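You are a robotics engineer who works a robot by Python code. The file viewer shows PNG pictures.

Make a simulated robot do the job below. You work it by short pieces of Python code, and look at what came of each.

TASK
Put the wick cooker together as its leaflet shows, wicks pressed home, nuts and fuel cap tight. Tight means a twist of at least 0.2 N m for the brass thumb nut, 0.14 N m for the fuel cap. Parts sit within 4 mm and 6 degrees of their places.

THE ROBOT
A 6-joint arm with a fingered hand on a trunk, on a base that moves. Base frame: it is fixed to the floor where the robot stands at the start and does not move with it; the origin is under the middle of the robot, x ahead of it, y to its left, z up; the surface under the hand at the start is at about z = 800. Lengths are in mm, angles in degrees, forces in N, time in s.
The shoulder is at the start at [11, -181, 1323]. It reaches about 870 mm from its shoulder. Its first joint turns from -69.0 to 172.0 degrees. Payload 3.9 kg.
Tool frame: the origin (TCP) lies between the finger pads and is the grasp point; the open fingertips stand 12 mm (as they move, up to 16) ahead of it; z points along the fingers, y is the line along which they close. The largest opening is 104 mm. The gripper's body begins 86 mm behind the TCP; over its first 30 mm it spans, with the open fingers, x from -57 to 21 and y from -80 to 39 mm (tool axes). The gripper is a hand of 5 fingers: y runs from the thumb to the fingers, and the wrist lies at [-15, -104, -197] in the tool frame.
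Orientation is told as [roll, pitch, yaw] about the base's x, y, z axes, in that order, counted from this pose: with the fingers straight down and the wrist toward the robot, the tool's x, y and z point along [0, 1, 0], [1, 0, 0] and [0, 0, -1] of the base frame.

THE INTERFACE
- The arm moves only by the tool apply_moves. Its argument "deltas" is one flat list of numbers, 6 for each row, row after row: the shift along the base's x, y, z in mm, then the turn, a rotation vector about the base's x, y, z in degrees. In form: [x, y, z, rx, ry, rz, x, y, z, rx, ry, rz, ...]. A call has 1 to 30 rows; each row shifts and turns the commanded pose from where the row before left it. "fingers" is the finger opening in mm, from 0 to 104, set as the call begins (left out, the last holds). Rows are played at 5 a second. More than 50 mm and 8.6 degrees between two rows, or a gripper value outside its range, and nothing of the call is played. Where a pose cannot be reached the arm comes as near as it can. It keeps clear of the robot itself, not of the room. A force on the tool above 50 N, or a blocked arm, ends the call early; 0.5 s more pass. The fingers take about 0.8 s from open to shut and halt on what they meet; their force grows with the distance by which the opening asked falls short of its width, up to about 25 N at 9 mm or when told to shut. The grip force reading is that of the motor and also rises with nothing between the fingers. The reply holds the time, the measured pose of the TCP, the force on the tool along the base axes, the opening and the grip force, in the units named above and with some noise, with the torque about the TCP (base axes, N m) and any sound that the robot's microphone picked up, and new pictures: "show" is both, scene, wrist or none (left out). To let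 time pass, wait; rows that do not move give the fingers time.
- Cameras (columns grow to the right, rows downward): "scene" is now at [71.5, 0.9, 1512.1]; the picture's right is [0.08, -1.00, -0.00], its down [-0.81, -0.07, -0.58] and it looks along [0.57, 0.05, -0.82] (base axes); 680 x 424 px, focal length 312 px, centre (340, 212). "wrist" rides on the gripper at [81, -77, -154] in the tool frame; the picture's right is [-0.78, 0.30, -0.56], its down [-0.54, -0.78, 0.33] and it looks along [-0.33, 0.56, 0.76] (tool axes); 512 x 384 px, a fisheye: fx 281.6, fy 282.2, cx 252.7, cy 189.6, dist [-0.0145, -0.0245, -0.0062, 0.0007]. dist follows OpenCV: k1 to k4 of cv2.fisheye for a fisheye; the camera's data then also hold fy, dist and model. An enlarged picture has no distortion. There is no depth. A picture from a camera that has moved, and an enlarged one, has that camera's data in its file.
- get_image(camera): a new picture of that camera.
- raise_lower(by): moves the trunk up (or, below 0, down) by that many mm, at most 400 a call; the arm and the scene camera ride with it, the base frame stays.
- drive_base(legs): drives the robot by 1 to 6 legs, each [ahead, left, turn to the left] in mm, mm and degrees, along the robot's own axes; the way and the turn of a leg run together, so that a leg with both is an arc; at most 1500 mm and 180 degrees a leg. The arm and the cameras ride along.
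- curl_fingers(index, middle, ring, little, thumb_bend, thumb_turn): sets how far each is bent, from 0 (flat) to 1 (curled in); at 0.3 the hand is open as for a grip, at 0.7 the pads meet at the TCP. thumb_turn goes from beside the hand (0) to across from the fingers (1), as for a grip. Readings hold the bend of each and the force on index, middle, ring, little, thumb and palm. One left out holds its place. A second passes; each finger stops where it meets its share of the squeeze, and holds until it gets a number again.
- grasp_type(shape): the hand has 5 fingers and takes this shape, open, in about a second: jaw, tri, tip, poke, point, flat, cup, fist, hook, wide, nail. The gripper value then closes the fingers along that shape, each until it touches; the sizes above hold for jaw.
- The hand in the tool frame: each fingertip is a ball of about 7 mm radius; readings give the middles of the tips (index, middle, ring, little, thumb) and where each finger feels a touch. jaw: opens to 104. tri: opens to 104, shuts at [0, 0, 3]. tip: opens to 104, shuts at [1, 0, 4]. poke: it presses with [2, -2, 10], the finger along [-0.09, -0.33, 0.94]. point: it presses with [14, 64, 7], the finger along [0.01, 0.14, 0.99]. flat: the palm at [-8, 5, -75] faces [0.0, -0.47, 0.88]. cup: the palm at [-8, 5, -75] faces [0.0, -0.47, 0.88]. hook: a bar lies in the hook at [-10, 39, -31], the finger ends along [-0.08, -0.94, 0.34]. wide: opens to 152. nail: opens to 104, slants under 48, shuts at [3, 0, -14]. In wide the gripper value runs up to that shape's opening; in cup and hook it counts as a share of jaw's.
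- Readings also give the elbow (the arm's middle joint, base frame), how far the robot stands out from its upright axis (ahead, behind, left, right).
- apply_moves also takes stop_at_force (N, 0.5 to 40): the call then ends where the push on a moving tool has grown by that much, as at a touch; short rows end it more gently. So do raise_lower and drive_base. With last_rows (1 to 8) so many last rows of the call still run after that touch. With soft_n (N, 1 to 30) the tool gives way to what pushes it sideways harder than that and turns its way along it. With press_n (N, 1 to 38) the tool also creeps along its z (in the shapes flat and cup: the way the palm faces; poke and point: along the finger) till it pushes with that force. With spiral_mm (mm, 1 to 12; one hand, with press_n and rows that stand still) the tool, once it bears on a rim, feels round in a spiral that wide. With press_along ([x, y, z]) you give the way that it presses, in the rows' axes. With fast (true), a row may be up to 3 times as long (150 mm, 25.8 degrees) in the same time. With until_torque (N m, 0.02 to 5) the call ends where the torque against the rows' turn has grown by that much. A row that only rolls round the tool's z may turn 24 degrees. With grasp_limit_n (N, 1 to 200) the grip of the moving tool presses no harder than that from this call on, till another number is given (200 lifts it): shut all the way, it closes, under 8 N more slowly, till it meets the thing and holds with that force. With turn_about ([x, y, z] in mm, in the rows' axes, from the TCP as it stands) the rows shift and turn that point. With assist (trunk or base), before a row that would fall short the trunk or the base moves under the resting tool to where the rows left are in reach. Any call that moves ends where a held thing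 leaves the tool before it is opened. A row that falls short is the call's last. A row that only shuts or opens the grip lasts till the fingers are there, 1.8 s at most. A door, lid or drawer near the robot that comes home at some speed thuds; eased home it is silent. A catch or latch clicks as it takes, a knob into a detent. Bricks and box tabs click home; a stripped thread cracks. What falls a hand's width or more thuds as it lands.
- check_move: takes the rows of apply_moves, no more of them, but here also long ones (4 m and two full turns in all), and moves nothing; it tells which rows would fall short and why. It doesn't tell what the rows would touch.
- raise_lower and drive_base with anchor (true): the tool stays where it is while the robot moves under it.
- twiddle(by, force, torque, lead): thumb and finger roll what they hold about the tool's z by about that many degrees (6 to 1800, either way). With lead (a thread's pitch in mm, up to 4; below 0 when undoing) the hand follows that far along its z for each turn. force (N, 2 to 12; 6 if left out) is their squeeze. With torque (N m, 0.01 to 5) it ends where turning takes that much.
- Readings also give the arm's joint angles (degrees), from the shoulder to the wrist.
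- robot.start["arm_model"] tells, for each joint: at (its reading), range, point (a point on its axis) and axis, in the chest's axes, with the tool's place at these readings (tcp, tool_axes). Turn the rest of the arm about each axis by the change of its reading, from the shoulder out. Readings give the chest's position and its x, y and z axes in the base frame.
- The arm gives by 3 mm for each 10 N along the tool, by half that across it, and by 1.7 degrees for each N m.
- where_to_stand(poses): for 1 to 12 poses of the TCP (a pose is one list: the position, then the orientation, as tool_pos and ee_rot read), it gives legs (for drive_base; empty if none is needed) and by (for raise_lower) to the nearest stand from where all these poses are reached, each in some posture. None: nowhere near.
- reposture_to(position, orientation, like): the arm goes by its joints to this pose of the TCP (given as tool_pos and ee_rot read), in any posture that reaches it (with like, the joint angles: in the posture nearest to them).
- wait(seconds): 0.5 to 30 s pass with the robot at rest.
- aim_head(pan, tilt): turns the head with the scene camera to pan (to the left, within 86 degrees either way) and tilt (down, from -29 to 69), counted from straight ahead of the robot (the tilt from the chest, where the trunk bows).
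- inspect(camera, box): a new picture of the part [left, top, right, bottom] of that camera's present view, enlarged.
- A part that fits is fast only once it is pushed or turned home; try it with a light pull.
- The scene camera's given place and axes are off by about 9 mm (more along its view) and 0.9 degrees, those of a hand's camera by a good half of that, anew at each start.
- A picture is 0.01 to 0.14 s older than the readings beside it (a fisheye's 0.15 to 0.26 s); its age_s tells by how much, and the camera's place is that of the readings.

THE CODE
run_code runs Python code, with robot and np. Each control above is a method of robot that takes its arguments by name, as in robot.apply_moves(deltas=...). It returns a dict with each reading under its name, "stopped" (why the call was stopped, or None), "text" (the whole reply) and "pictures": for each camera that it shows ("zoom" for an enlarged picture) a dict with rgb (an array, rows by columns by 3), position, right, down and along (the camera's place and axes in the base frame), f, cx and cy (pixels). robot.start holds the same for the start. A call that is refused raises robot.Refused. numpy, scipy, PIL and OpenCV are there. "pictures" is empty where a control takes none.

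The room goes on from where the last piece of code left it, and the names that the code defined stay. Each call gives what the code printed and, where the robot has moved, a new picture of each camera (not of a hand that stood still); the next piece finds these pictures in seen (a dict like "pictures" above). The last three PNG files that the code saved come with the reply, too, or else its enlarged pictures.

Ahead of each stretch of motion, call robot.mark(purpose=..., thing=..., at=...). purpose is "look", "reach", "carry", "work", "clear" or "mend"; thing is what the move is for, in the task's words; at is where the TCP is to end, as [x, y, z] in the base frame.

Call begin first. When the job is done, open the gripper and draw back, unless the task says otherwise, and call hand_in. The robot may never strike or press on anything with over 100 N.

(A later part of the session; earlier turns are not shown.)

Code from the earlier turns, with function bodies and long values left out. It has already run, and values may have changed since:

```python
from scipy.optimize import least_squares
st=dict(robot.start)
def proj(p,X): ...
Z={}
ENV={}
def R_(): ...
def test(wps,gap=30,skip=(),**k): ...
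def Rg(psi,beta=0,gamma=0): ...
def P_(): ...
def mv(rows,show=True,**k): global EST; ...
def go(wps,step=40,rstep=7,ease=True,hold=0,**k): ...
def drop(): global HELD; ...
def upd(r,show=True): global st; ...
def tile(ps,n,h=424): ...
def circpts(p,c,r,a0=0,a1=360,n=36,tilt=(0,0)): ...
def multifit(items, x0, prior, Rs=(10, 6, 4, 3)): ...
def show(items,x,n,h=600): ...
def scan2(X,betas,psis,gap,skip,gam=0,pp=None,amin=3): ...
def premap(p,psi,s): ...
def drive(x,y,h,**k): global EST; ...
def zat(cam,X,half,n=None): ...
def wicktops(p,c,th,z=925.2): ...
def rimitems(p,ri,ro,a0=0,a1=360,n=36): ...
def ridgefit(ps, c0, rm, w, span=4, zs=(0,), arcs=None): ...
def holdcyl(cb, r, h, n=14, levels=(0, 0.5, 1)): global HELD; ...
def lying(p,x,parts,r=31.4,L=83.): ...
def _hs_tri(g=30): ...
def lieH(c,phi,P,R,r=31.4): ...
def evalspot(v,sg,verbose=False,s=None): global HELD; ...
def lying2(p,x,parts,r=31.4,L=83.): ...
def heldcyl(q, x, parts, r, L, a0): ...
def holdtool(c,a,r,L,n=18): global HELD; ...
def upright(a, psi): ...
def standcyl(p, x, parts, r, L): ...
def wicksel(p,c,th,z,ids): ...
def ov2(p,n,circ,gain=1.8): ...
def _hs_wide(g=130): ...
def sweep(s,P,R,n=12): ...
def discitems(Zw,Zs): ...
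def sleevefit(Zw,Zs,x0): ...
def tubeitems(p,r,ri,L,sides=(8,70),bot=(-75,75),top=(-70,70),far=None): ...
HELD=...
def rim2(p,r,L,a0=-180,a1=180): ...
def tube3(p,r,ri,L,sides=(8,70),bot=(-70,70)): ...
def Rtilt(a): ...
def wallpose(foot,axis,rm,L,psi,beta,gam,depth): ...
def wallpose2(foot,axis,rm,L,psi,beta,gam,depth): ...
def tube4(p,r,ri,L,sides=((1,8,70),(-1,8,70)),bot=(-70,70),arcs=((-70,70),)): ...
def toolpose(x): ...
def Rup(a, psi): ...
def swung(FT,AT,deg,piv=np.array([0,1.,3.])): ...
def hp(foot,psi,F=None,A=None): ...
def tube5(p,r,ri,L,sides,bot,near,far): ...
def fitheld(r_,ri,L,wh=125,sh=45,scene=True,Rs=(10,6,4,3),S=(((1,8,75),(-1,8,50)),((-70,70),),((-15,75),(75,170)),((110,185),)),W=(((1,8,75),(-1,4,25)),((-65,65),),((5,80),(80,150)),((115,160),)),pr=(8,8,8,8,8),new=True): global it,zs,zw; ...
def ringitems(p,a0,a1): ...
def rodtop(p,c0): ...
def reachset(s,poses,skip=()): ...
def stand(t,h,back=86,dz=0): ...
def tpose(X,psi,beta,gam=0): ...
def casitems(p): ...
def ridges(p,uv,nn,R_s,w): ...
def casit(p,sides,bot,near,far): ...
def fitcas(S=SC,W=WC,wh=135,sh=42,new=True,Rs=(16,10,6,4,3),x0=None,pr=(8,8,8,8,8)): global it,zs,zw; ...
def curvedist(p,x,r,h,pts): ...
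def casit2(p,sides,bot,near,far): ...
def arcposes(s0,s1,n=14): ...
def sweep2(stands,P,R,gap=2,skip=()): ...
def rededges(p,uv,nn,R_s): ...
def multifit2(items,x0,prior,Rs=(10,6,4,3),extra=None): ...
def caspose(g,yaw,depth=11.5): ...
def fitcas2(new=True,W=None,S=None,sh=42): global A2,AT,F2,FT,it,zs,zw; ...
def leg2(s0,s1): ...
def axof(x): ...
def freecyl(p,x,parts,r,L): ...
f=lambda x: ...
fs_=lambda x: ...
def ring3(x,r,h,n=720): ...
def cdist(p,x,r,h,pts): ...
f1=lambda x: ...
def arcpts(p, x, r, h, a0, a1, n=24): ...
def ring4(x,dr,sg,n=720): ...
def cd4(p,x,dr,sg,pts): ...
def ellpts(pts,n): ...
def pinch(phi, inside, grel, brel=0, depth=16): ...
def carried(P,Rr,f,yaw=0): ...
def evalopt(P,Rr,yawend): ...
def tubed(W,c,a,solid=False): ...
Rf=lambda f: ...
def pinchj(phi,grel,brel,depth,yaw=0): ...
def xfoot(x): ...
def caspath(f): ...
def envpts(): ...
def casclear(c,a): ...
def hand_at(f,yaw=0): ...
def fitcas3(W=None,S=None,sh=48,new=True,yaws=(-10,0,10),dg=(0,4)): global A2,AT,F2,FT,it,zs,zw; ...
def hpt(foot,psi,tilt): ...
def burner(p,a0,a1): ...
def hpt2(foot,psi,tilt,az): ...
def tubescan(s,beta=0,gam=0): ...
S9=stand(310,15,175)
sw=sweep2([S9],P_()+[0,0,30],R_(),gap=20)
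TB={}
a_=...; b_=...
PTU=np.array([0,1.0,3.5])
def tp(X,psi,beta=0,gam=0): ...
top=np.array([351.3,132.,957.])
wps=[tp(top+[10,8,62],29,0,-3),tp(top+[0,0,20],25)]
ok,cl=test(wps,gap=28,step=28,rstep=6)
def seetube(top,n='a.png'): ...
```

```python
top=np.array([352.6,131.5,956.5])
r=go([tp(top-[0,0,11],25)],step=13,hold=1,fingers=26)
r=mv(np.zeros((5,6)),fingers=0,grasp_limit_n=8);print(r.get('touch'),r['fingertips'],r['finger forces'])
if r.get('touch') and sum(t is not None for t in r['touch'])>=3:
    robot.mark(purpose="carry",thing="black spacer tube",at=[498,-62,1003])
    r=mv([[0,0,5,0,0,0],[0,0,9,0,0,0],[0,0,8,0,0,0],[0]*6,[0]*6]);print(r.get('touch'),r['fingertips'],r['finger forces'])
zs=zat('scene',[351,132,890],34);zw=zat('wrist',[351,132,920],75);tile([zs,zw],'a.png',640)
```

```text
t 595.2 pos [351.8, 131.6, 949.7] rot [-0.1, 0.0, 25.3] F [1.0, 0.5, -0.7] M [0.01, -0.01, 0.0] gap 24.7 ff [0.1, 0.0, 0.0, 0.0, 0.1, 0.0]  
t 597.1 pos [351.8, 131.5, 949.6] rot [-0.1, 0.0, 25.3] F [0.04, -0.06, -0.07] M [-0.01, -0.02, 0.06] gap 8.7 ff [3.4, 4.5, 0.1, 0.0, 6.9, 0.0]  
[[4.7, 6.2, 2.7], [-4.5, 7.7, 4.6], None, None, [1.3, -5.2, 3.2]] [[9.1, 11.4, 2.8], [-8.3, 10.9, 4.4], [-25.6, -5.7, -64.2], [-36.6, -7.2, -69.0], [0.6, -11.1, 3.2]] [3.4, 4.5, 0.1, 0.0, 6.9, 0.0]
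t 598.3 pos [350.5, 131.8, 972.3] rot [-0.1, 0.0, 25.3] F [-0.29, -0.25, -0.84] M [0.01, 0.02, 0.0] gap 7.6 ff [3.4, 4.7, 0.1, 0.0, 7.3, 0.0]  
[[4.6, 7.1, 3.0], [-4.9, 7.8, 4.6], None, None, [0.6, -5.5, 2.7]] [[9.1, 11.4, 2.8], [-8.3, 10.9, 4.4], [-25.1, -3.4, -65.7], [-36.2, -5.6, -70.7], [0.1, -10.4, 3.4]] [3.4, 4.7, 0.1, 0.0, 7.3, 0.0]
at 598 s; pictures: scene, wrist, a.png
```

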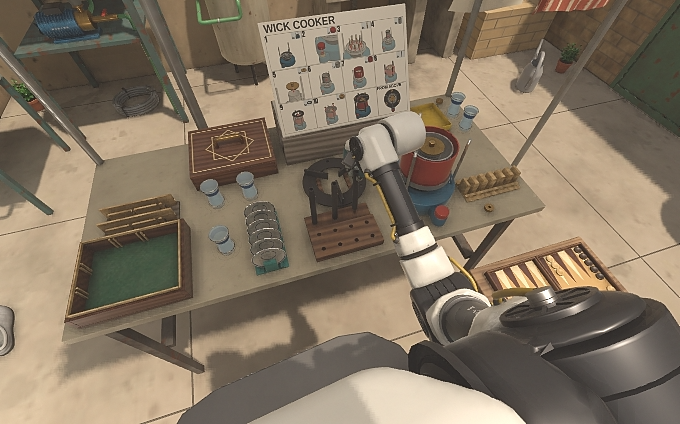

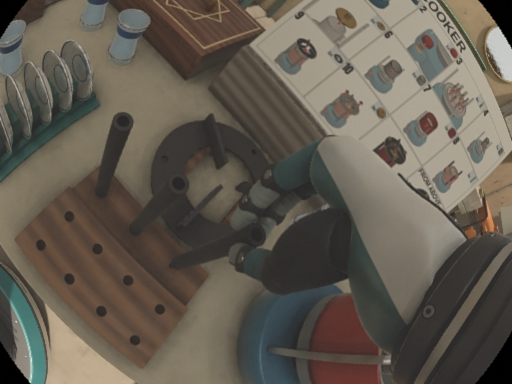

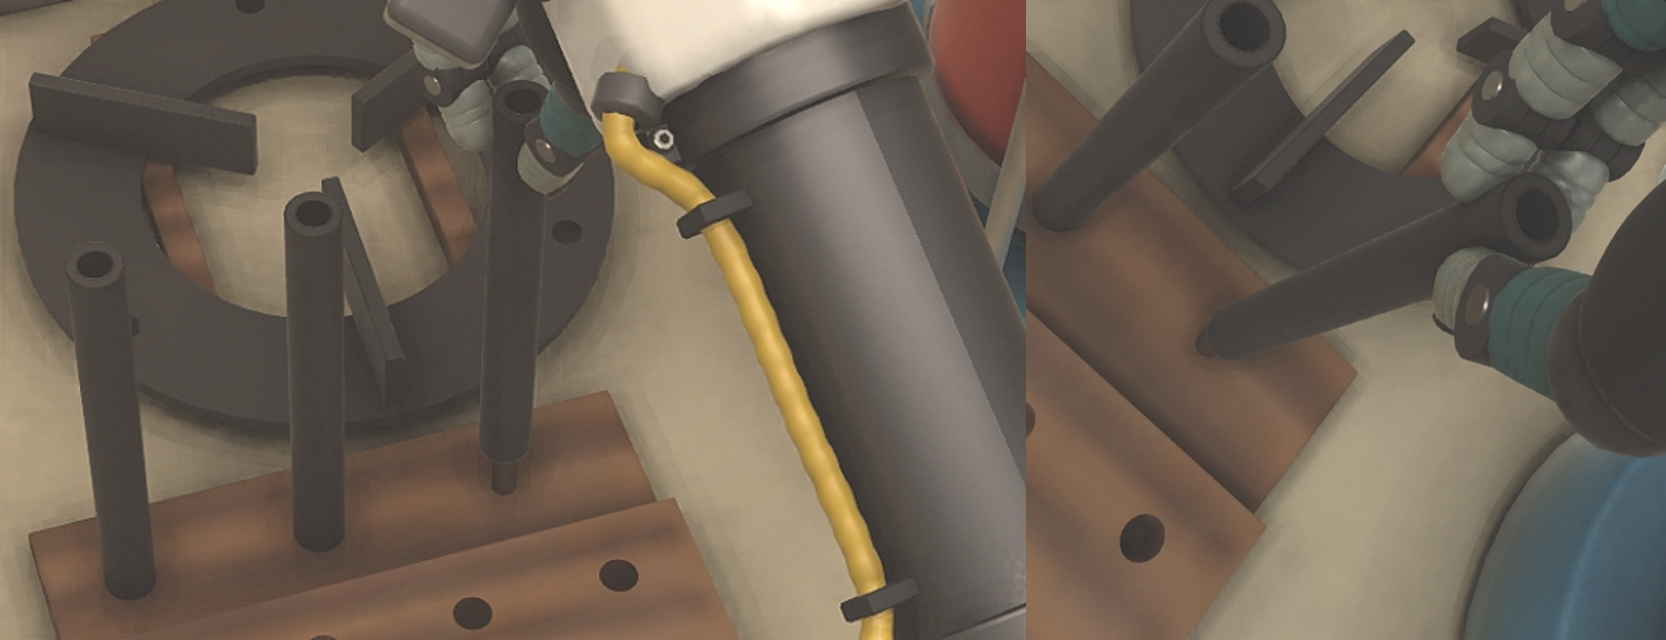

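```python
def holdtube():
    global HELD
    HELD=np.c_[np.zeros(16),np.ones(16),np.linspace(0,135,16),np.full(16,8.)]
holdtube();ENV.pop('tube2',None);ENV['peg2']=(np.array([351.,132.]),4,900)
p0=P_();cB=ENV['rodB'][0]
wps=[(p0+[0,0,50],None),(np.r_[p0[:2],1085],None),tp([372,104,1150],23),tp([450,0,1190],16),tp([*cB,1178],12)]
ok,cl=test(wps,gap=9,step=30,rstep=5,skip=('peg2',))
if ok and cl>8:
    r=go(wps,step=30,rstep=5,hold=3);print(r.get('touch'),r['finger forces'])
    if not r['stopped']:
        zs=zat('scene',[*cB,1070],36);zw=zat('wrist',[*cB,1060],55);tile([zs,zw,zat('scene',[351,132,850],30)],'a.png',560)
```

```text
15 rows; every row is in reach ; clear [(12, 'rodB', 'hand79'), (20, 'plate', 'hand79'), (34, 'blk3', 'hand79'), (37, 'blk2', 'hand79')] q [ 63.  33.   0.  56.  28. -86. -15.]
t 602.8 pos [497.5, -63.3, 1182.3] rot [0.1, -0.3, 11.6] F [0.26, -0.07, -0.79] M [-0.02, 0.0, -0.01] gap 7.5 ff [3.7, 4.8, 0.1, 0.0, 6.9, 0.0]  
[[5.0, 6.9, 3.2], [-4.9, 7.5, 4.0], None, None, [1.4, -4.5, 3.2]] [3.7, 4.8, 0.1, 0.0, 6.9, 0.0]
at 603 s; pictures: scene, wrist
```

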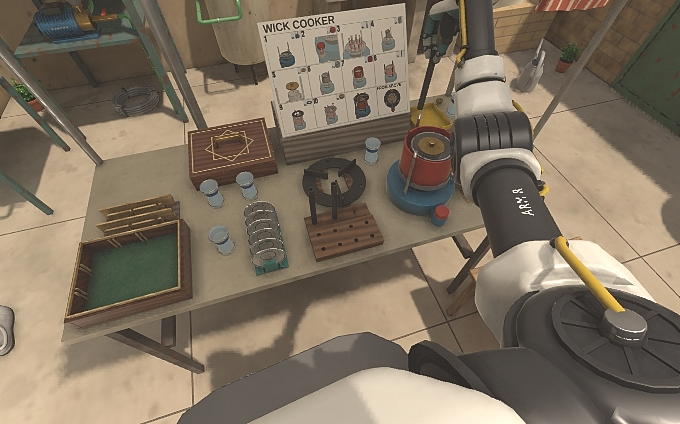

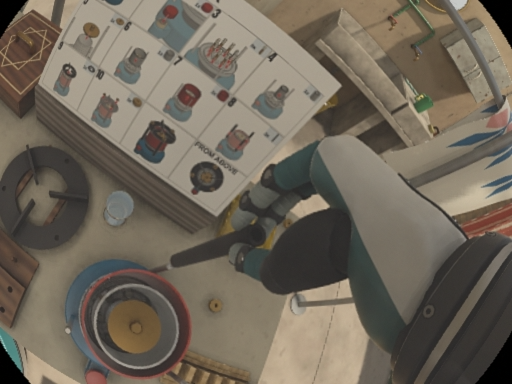

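View /workdir/runs/start0/a.png

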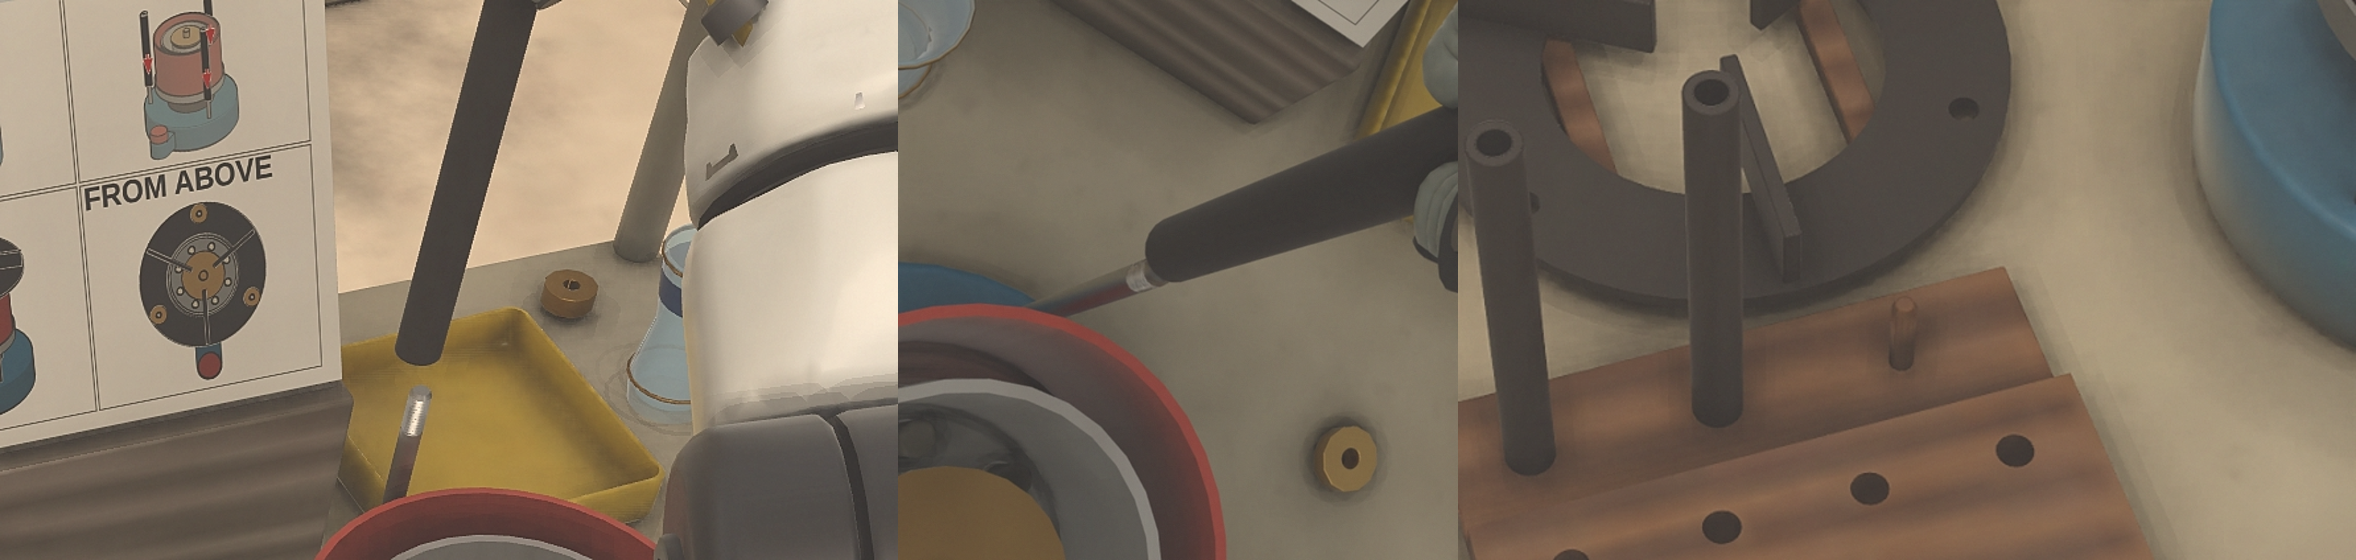

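```python
def tubefit(k,n='a.png',f0=None,Rs=(22,14,8,5,3,2)):
    c=ENV[k][0];p=P_();f0=np.r_[p[:2]+R_()[:2]@[0,1,0],p[2]-143] if f0 is None else f0
    a_=zat('scene',[*c,1048],19);b_=zat('wrist',[*c,1045],36)
    # rod seen in each camera: position across the view from its sides, along the view from its tip or thread end
    def titems(p): return [(p,lambda x:standcyl(p,x,[('side',1,3,55),('side',-1,3,55),('arc',0,-65,65)],8,150))]
    it=titems(a_)+titems(b_);best=None
    for d in ([0,0],[4,0],[-4,0],[0,4],[0,-4]):
        x,e=multifit(it,np.r_[f0+[*d,0],-np.degrees(np.array(d)/140)],[8,8,4,3,3],Rs[1:])
        if best is None or e<best[1]: best=(x,e)
    x,e=best
    ir=[(q,(lambda q:lambda y:standcyl(q,[y[0],y[1],1000,0,0],[('side',1,z0_,11),('side',-1,z0_,11)],4,25))(q)) for q,z0_ in ((a_,-8),(b_,-6))]+[(a_,lambda y:standcyl(a_,[y[0],y[1],1000,0,0],[('arc',y[2]-1000,125,235)],3.2,25))]
    y,er=multifit(ir,[*c,1025],[2,2,.3],(10,6,4,3))
    show([(q,(lambda m:lambda _:m(x))(m)) for q,m in it]+[(q,(lambda m:lambda _:m(y))(m)) for q,m in ir],0,n,600)
    print('tube',x.round(1),round(e,2),'rod',y.round(1),round(er,2),'off',(x[:2]-y[:2]).round(1),'tcp',p.round(1));return x,y
x,y=tubefit('rodB')
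```

```text
tube [ 499.   -60.2 1041.2    0.5   -1.2] 0.48 rod [ 492.5  -59.8 1030.3] 0.46 off [ 6.5 -0.4] tcp [ 497.4  -63.  1181.9]
at 603 s; pictures: a.png
```

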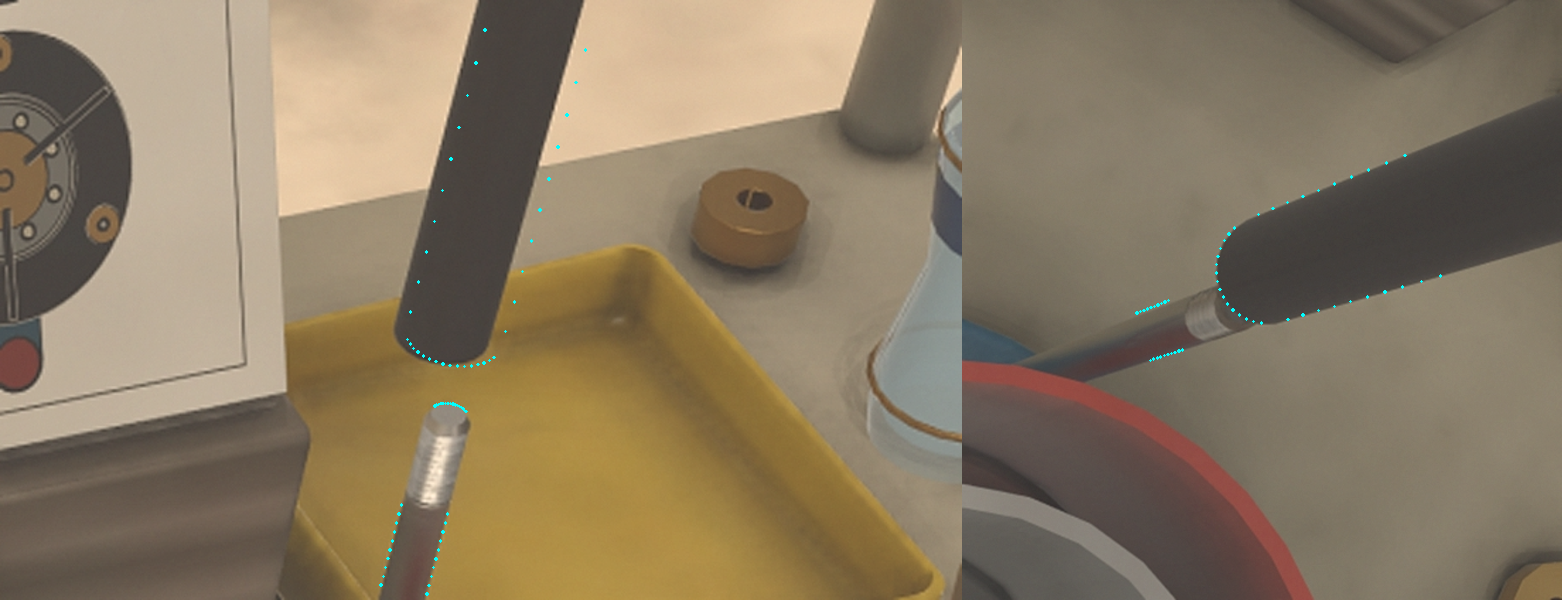

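```python
ZTH=1012.8
def fit1(q,model,x0,prior,starts,Rs):
    res=[multifit([(q,model)],np.array(x0,float)+d,prior,Rs) for d in starts];return min(res,key=lambda t:t[1])
def tubefit(k,n='a.png',zf=None,new=True):
    global a_,b_
    c=ENV[k][0];p=P_();f0=np.r_[p[:2]+R_()[:2]@[0,1,0],p[2]-141.5 if zf is None else zf]
    if new: a_=zat('scene',[*c,1045],19);b_=zat('wrist',[*c,1045],36)
    al=[];obs=[]
    for q in (a_,b_):
        mt=(lambda q:lambda x:standcyl(q,[x[0],x[1],f0[2],x[2],x[3]],[('side',1,3,50),('side',-1,3,50),('arc',0,-75,75)],8,150))(q)
        x,e=fit1(q,mt,[*f0[:2],0,0],[10,10,3,3],[[a,b,-a*.4,-b*.4] for a in(-4,0,4) for b in(-4,0,4)],(14,8,5,3,2))
        mr=(lambda q:lambda y:standcyl(q,[y[0],y[1],ZTH,0,0],[('side',1,-16,-1),('side',-1,-16,-1),('arc',0,-60,60)],4,25))(q)
        y,er=fit1(q,mr,c,[4,4],[[a,b] for a in(-2,0,2) for b in(-2,0,2)],(7,5,3,2))
        al+=[(q,(lambda m,v:lambda _:m(v))(mt,x)),(q,(lambda m,v:lambda _:m(v))(mr,y))];obs.append((q,np.r_[x[:2],f0[2]],np.r_[y,ZTH]))
        print(q['cam'],'tube',x.round(1),round(e,2),'rod',y.round(1),round(er,2),'off',(x[:2]-y).round(1))
    def g(D): return np.concatenate([(proj(q,Y+D)-proj(q,X))/np.linalg.norm(proj(q,X+np.array(q['right']))-proj(q,X)) for q,X,Y in obs])
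    s=least_squares(g,[0,0,25.]);show(al,0,n,600);print('offset',s.x[:2].round(1),'foot z',round(ZTH+s.x[2],1),'res',s.fun.round(1),'tcp',p.round(1));return s.x
D=tubefit('rodB')
```

```text
scene tube [501.2 -58.7  -1.8   0. ] 0.05 rod [501.9 -64. ] 0.25 off [-0.6  5.3]
wrist tube [499.2 -60.3   0.4  -1. ] 0.07 rod [496.5 -62.7] 0.31 off [2.7 2.4]
offset [4.2 2.3] foot z 1036.5 res [ 0.7  0.1 -0.4 -0.6] tcp [ 497.4  -63.  1181.9]
at 603 s; pictures: a.png
```

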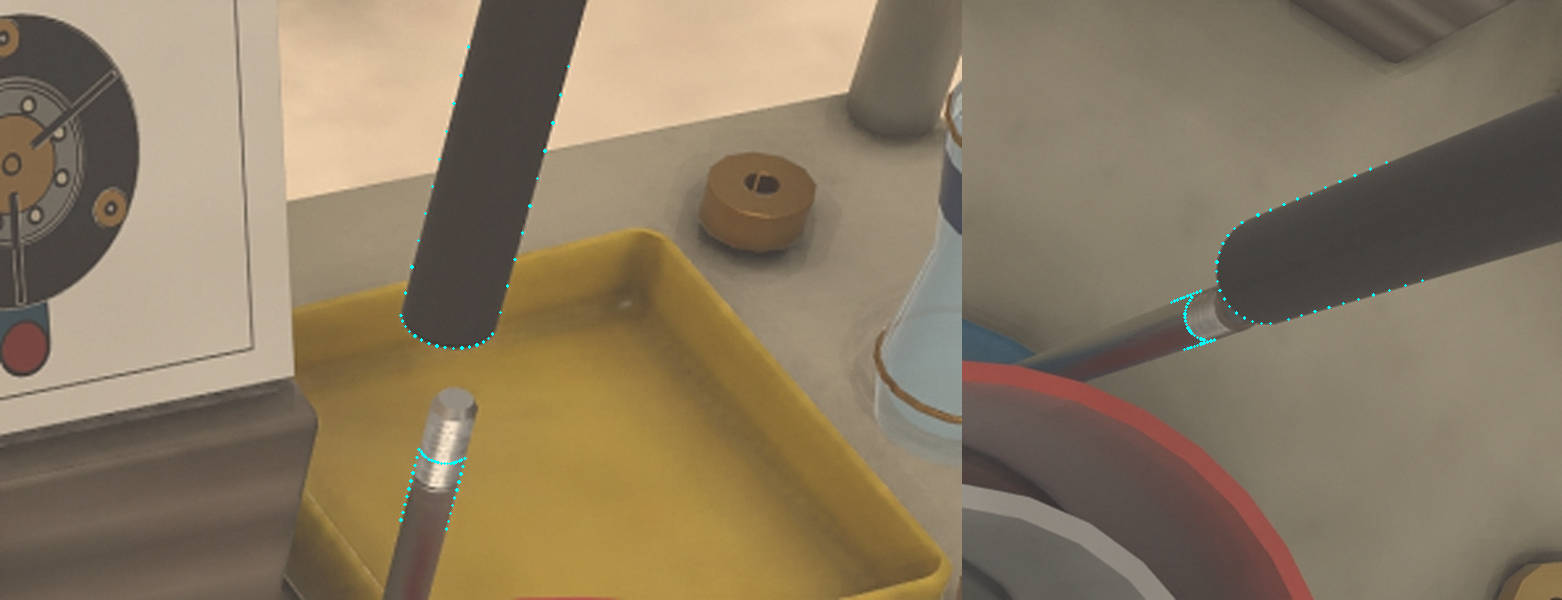

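```python
ZTH=1007.
D=tubefit('rodB',new=False)
```

```text
scene tube [501.2 -58.7  -1.8   0. ] 0.05 rod [503.  -64.5] 0.26 off [-1.7  5.8]
wrist tube [499.2 -60.3   0.4  -1. ] 0.07 rod [498.1 -63.9] 0.25 off [1.  3.5]
offset [2.2 3.4] foot z 1037.3 res [ 0.5  0.1 -0.3 -0.5] tcp [ 497.4  -63.  1181.9]
at 603 s; pictures: a.png
```

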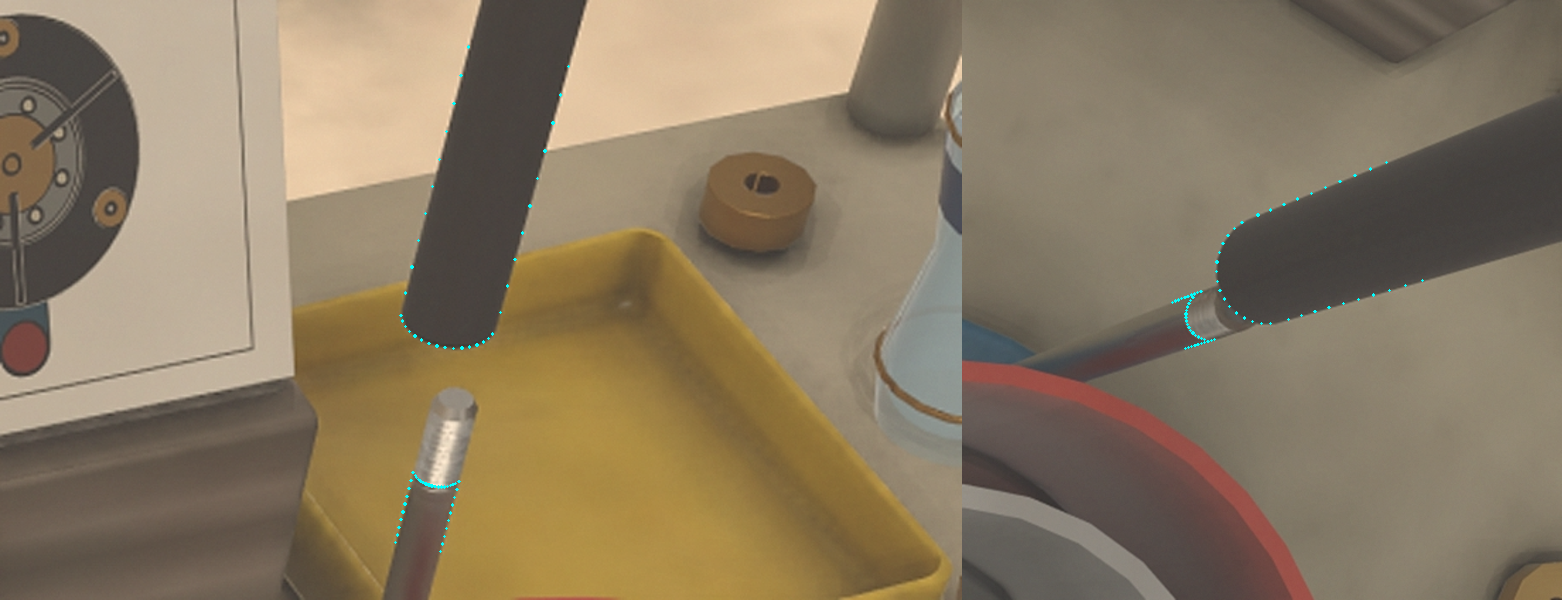

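```python
r=mv([[-D[0]*.6,-D[1]*.6,-4,0,0,0],[-D[0]*.4,-D[1]*.4,-4,0,0,0],[0]*6,[0]*6,[0]*6])
D=tubefit('rodB',zf=P_()[2]-144.5)
```

```text
t 603.8 pos [495.1, -65.1, 1175.7] rot [0.1, -0.2, 11.6] F [0.09, -0.06, -0.49] M [-0.03, 0.02, -0.02] gap 7.5 ff [3.5, 4.8, 0.1, 0.1, 7.0, 0.0]  
scene tube [501.1 -63.2  -1.3  -0.2] 0.04 rod [502.9 -64.4] 0.29 off [-1.8  1.2]
wrist tube [497.3 -62.9  -0.7  -0.1] 0.13 rod [498.9 -63.7] 0.08 off [-1.6  0.8]
offset [-1.5  0.9] foot z 1029.8 res [ 0.1  0.  -0.1 -0.1] tcp [ 495.2  -66.  1174.6]
at 604 s; pictures: scene, wrist, a.png
```

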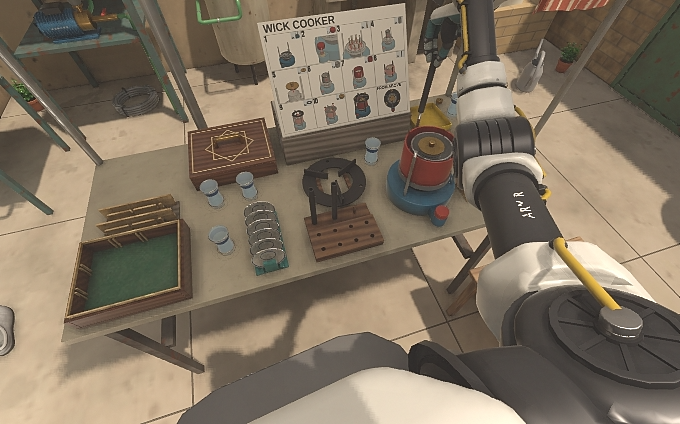

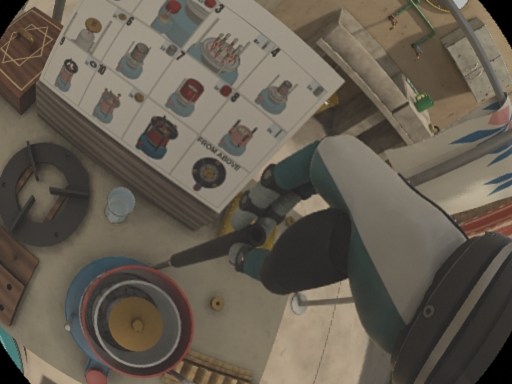

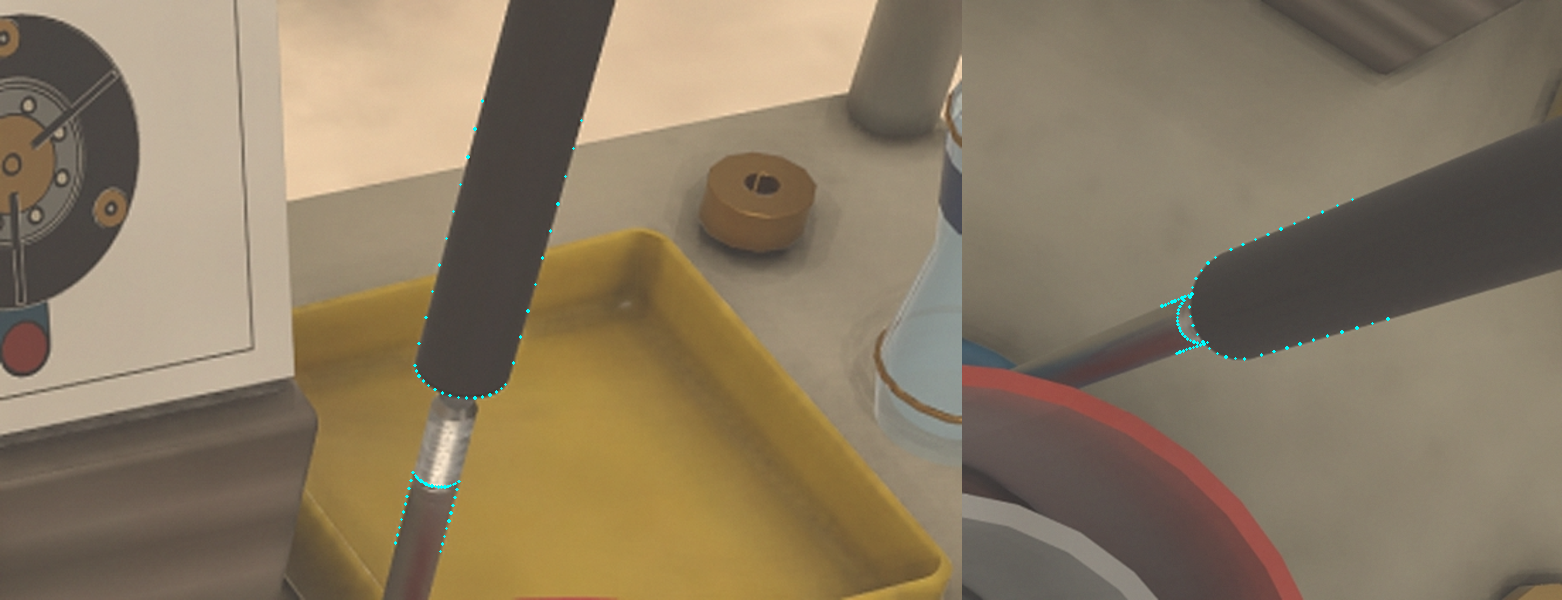

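```python
r=mv([[-D[0],-D[1],-1,0,0,0],[0,0,-3,0,0,0]]+[[0,0,-4.5,0,0,0]]*5,stop_at_force=2.5)
print(r.get('touch'),r['finger forces'])
zs=zat('scene',[*cB,1030],22);zw=zat('wrist',[*cB,1030],45);tile([zs,zw],'a.png',500)
```

```text
t 605.8 pos [497.0, -66.7, 1148.6] rot [0.1, -0.3, 11.6] F [-0.3, -0.2, -0.2] M [0.02, 0.01, 0.01] gap 7.5 ff [3.6, 4.8, 0.1, 0.0, 6.9, 0.1]  
[[4.7, 7.8, 3.6], [-5.2, 7.9, 4.4], None, None, [0.5, -5.1, 3.0]] [3.6, 4.8, 0.1, 0.0, 6.9, 0.1]
at 606 s; pictures: scene, wrist, a.png
```

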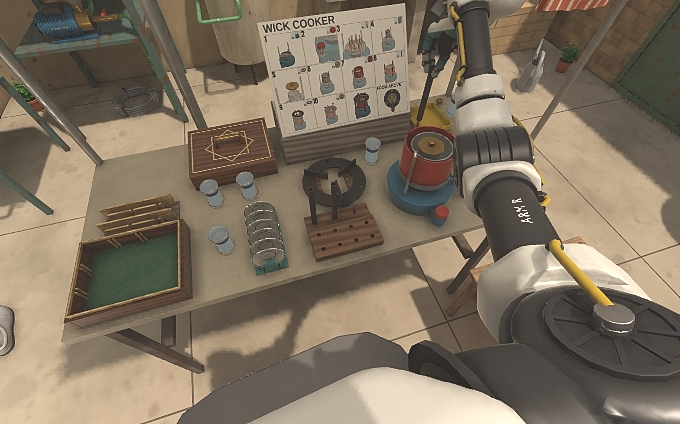

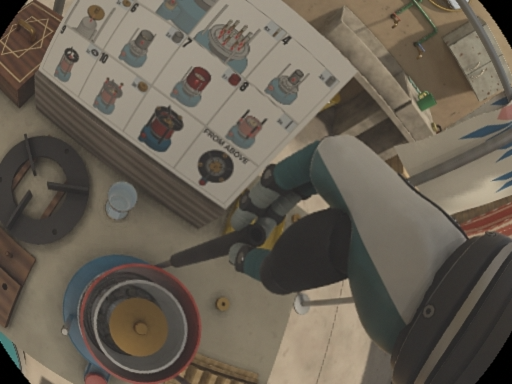

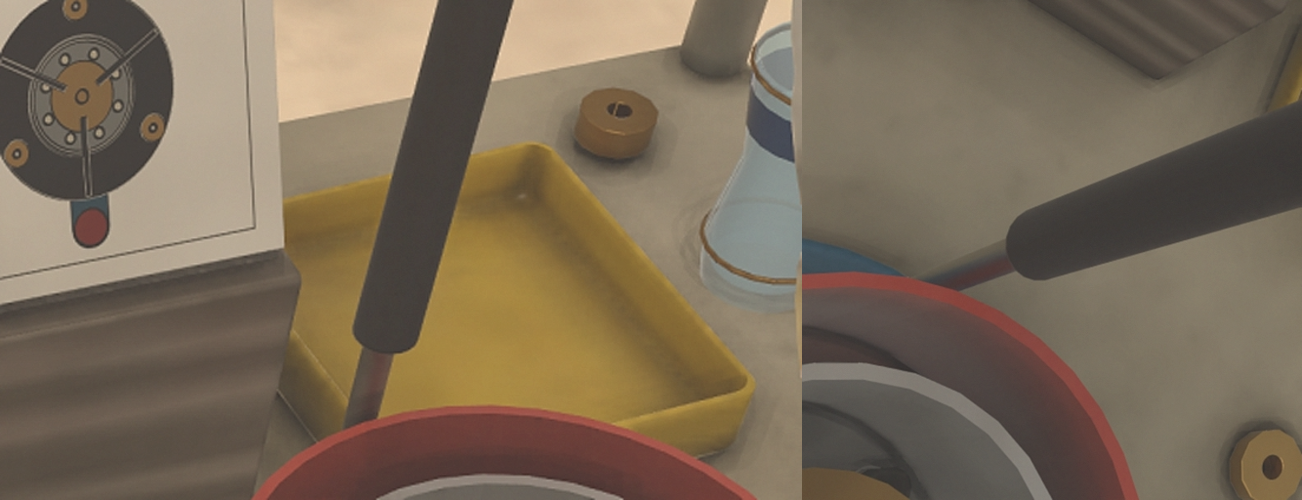

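```python
r=go([([497.7,-64.2,1085],None),([497.7,-63.6,1016],None)],step=26,hold=0)
r=mv([[0,0,-4,0,0,0],[0,0,-4,0,0,0],[0,0,-3,0,0,0],[0,0,-2,0,0,0],[0,0,-2,0,0,0]],stop_at_force=2.5)
print(r.get('touch'),r['finger forces'])
zs=zat('scene',[*cB,960],34);zw=zat('wrist',[*cB,970],90);tile([zs,zw],'a.png',500)
```

```text
t 607.5 pos [497.7, -64.5, 1013.8] rot [0.1, -0.2, 11.6] F [-2.5, -0.4, 0.0] M [-0.01, -0.01, 0.01] gap 7.5 ff [3.0, 3.5, 0.0, 0.0, 8.0, 0.0]  
t 609.0 pos [497.7, -64.2, 1003.6] rot [0.1, -0.2, 11.6] F [-1.3, -0.6, 0.3] M [0.04, -0.01, -0.01] gap 7.7 ff [3.0, 4.4, 0.1, 0.0, 7.3, 0.1] STOP stopped in row 5: the force on the tool changed by as much as was aske 
[[5.0, 7.0, 4.4], [-5.1, 7.2, 3.6], None, None, [-0.1, -5.2, 3.0]] [3.0, 4.4, 0.1, 0.0, 7.3, 0.1]
at 609 s; pictures: scene, wrist, a.png
```

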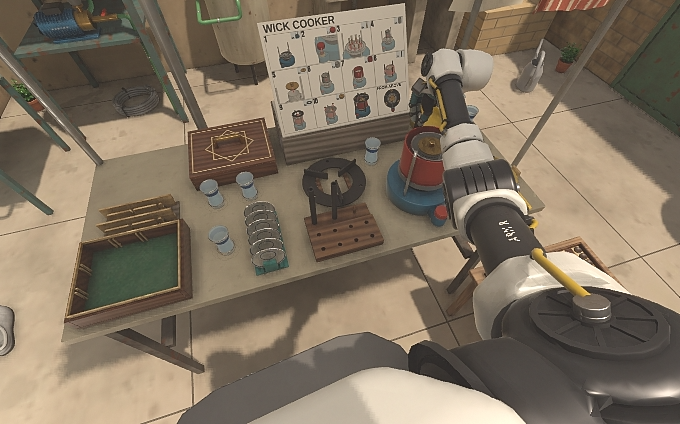

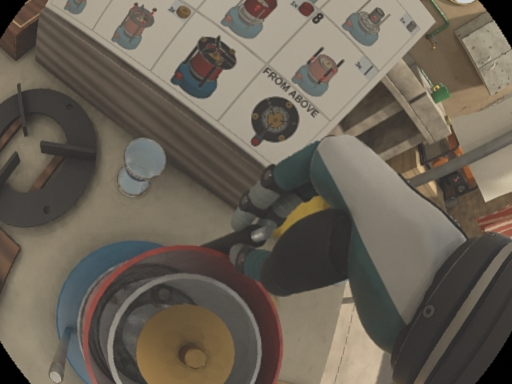

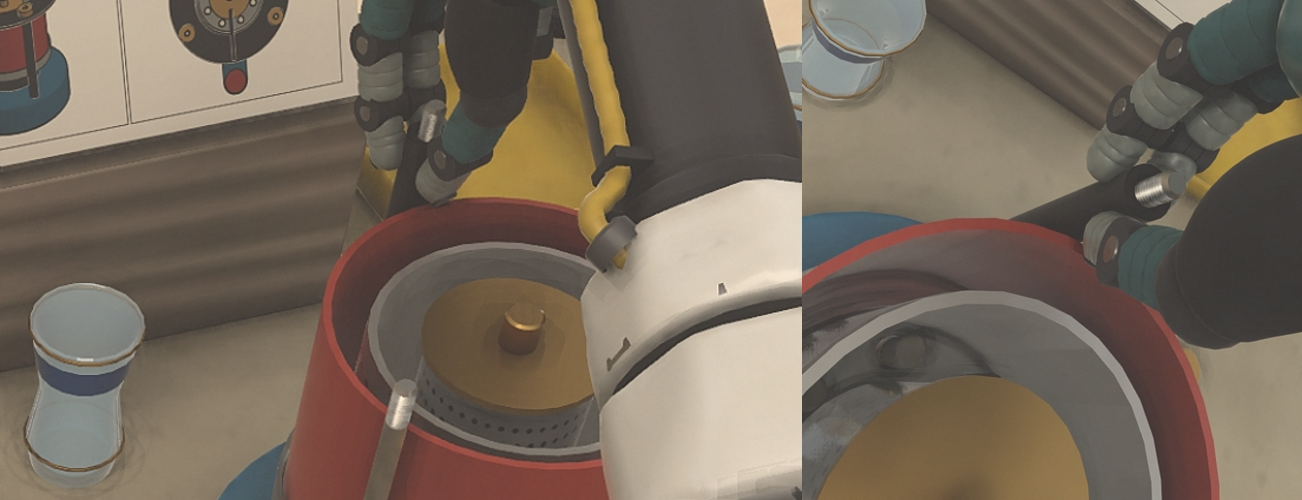

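```python
robot.mark(purpose="clear",thing="black spacer tube",at=[497,-64,1052])
r=mv([[0,0,1.5,0,0,0],[0]*6],fingers=19);drop();print(r['finger forces'],r.get('touch'))
ENV['tubeB']=(ENV['rodB'][0],8,1008)
top=np.array([341.2,191.6,957.]);p0=P_()
wps=[(p0+[0,0,30],None),(p0+[-4,8,56],None),tp([440,60,1060],20),tp(top+[8,-12,48],29),tp(top+[0,0,18],30)]
ok,cl=test(wps,gap=22,step=34,rstep=6,skip=('tubeB','casing'))
if ok and cl>1:
    robot.mark(purpose="reach",thing="black spacer tube",at=[341,191,950])
    r=go(wps,step=34,rstep=6,hold=3,fingers=26)
    def seetube(top,n='a.png'):
        a_=zat('scene',top-[0,0,50],28);b_=zat('wrist',top-[0,0,35],55);out=[];al=[]
        for q in (a_,b_):
            it=[(q,(lambda q:lambda x:circpts(q,[x[0],x[1],top[2]],4.9,0,360,20))(q)),(q,(lambda q:lambda x:standcyl(q,[x[0],x[1],top[2]-150,0,0],[('side',1,60,130),('side',-1,60,130)],8,150))(q))]
            x,e=multifit(it,top[:2],[3,3],(9,6,3,2));out.append(x);al+=[(q,(lambda m,v:lambda _:m(v))(m,x)) for _,m in it];print(q['cam'],x.round(1),round(e,2))
        show(al,0,n,500);return out
    xs_=seetube(top)
    tile([zat('scene',[*cB,960],34)],'b.png',600)
```

```text
t 610.6 pos [498.0, -63.3, 1005.7] rot [0.1, -0.2, 11.6] F [-0.5, -0.4, -0.3] M [0.0, 0.04, 0.0] gap 19.2 ff [0.0, 0.0, 0.1, 0.0, 0.0, 0.1]  
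[0.0, 0.0, 0.1, 0.0, 0.0, 0.1] None
13 rows; every row is in reach ; clear [(7, 'rodB', 'hand34'), (13, 'tube1', 'hand34'), (19, 'rodB', 'hand10'), (26, 'outer', 'hand34')] q [ 19.   5.   0. 102.  14. -85. -12.]
t 614.8 pos [340.5, 191.2, 978.5] rot [-0.1, 0.5, 30.1] F [0.13, -0.04, 0.04] M [-0.03, 0.04, -0.03] gap 24.6 ff [0.1, 0.0, 0.0, 0.0, 0.0, 0.1]  
scene [341.2 191.4] 0.67
wrist [340.9 190.3] 0.5
at 615 s; pictures: scene, wrist, a.png, b.png
```

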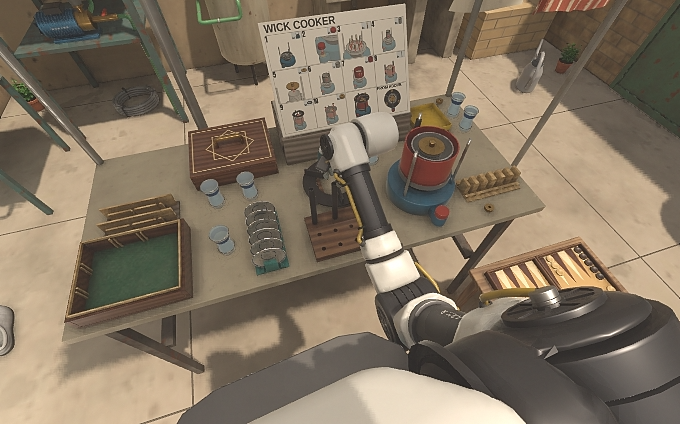

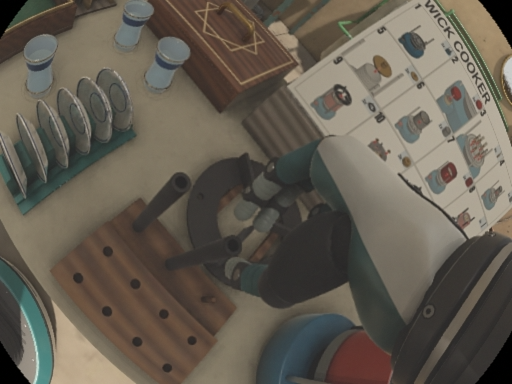

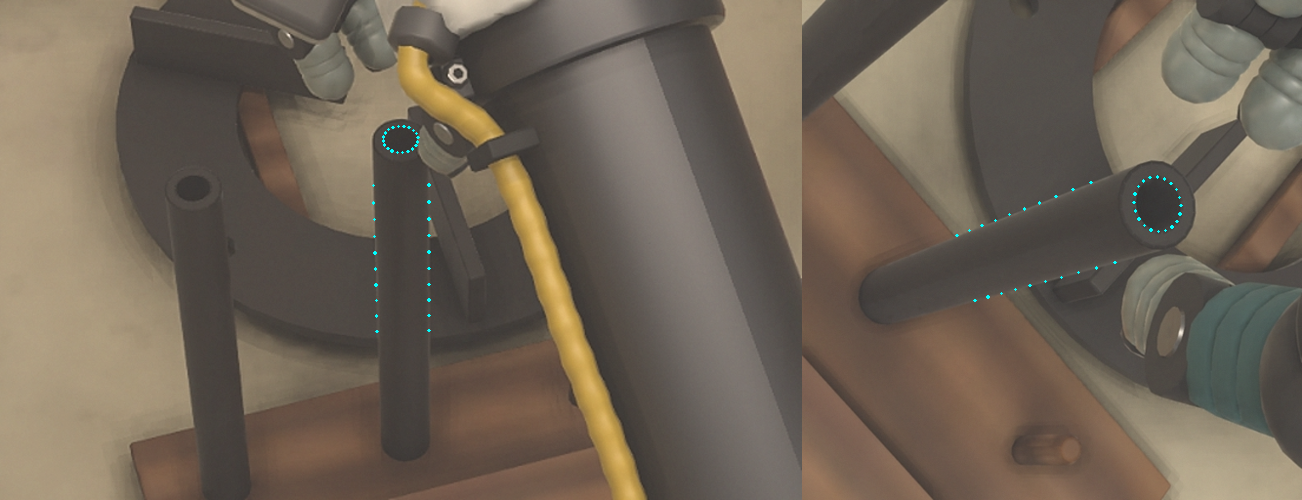

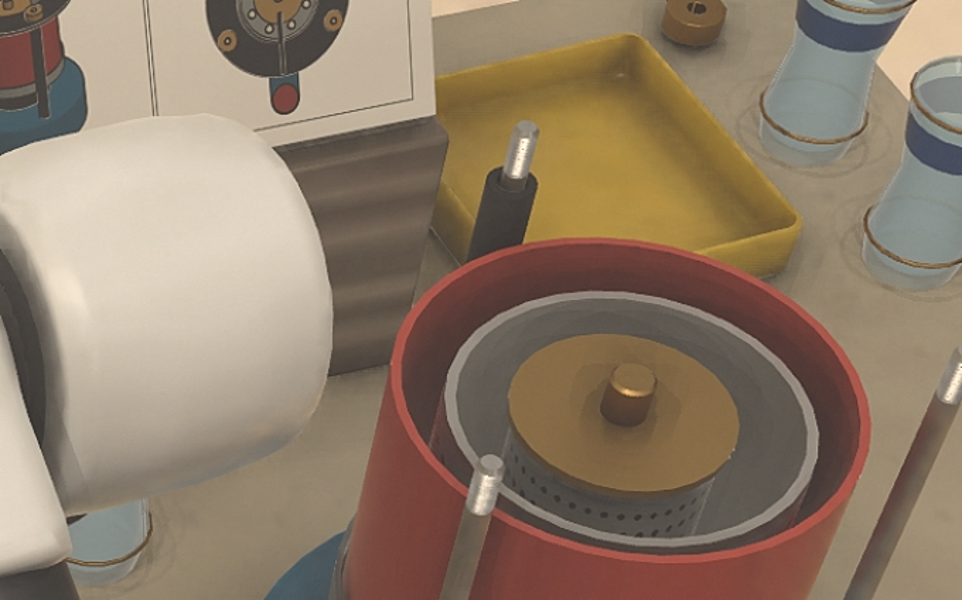

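```python
def gettube(top,psi):
    r=go([tp(top-[0,0,10.5],psi)],step=13,hold=1,fingers=24)
    r=mv(np.zeros((5,6)),fingers=0,grasp_limit_n=8);print(r.get('touch'),r['finger forces'])
    return r.get('touch') and sum(t is not None for t in r['touch'])>=3 and 5<r['finger_gap']<12
top=np.array([341.2,190.8,957.]);cR=ENV['rodR'][0]
if gettube(top,30):
    robot.mark(purpose="carry",thing="black spacer tube",at=[384,-158,1003])
    holdtube();ENV.pop('tube1',None);p0=P_()
    wps=[(p0+[0,0,22],None),(p0+[0,0,48],None),tp([348,150,1120],30),tp([366,30,1190],30),tp([380,-125,1192],30),tp([*cR,1176],30)]
    ok,cl=test(wps,gap=9,step=30,rstep=5,skip=('blk2','blk1','blk3','plate'))
    if ok and cl>7:
        r=go(wps,step=30,rstep=5,hold=3);print(r.get('touch'),r['finger forces'])
        if not r['stopped']: D=tubefit('rodR',zf=P_()[2]-145)
```

```text
t 616.0 pos [341.2, 189.9, 950.4] rot [0.1, -0.2, 30.1] F [0.2, 0.0, -0.4] M [-0.01, 0.01, 0.01] gap 23.9 ff [0.1, 0.1, 0.0, 0.0, 0.1, 0.0]  
t 617.7 pos [341.1, 189.8, 950.4] rot [0.1, -0.2, 30.1] F [0.0, -0.1, 0.12] M [0.01, 0.01, 0.01] gap 6.5 ff [4.8, 3.7, 0.0, 0.0, 7.3, 0.0]  
[[4.8, 5.1, 3.9], [-4.4, 5.6, 3.5], None, None, [-0.1, -7.2, 2.9]] [4.8, 3.7, 0.0, 0.0, 7.3, 0.0]
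19 rows; every row is in reach ; clear [(10, 'rodR', 'hand79'), (27, 'rodL', 'hand79'), (35, 'tube0', 'hand1'), (42, 'peg2', 'hand79')] q [ 39.  62.   0.  76.  71. -88. -25.]
t 622.2 pos [383.1, -157.4, 1179.5] rot [0.0, -0.2, 30.1] F [-0.13, -0.12, -0.72] M [-0.01, -0.01, 0.01] gap 6.6 ff [5.0, 4.5, 0.0, 0.0, 7.8, 0.0]  
[[5.8, 5.3, 4.1], [-6.1, 6.4, 4.3], None, None, [0.3, -7.1, 3.5]] [5.0, 4.5, 0.0, 0.0, 7.8, 0.0]
scene tube [ 382.8 -161.6   -0.1    1.9] 0.23 rod [ 388.  -161.1] 0.25 off [-5.2 -0.5]
wrist tube [ 381.2 -161.5    0.9    0.9] 0.11 rod [ 385.1 -159.8] 0.34 off [-3.9 -1.7]
offset [-3.3 -1.9] foot z 1032.7 res [-0. -0. -0.  0.] tcp [ 383.1 -158.1 1179.5]
at 622 s; pictures: scene, wrist, a.png
```

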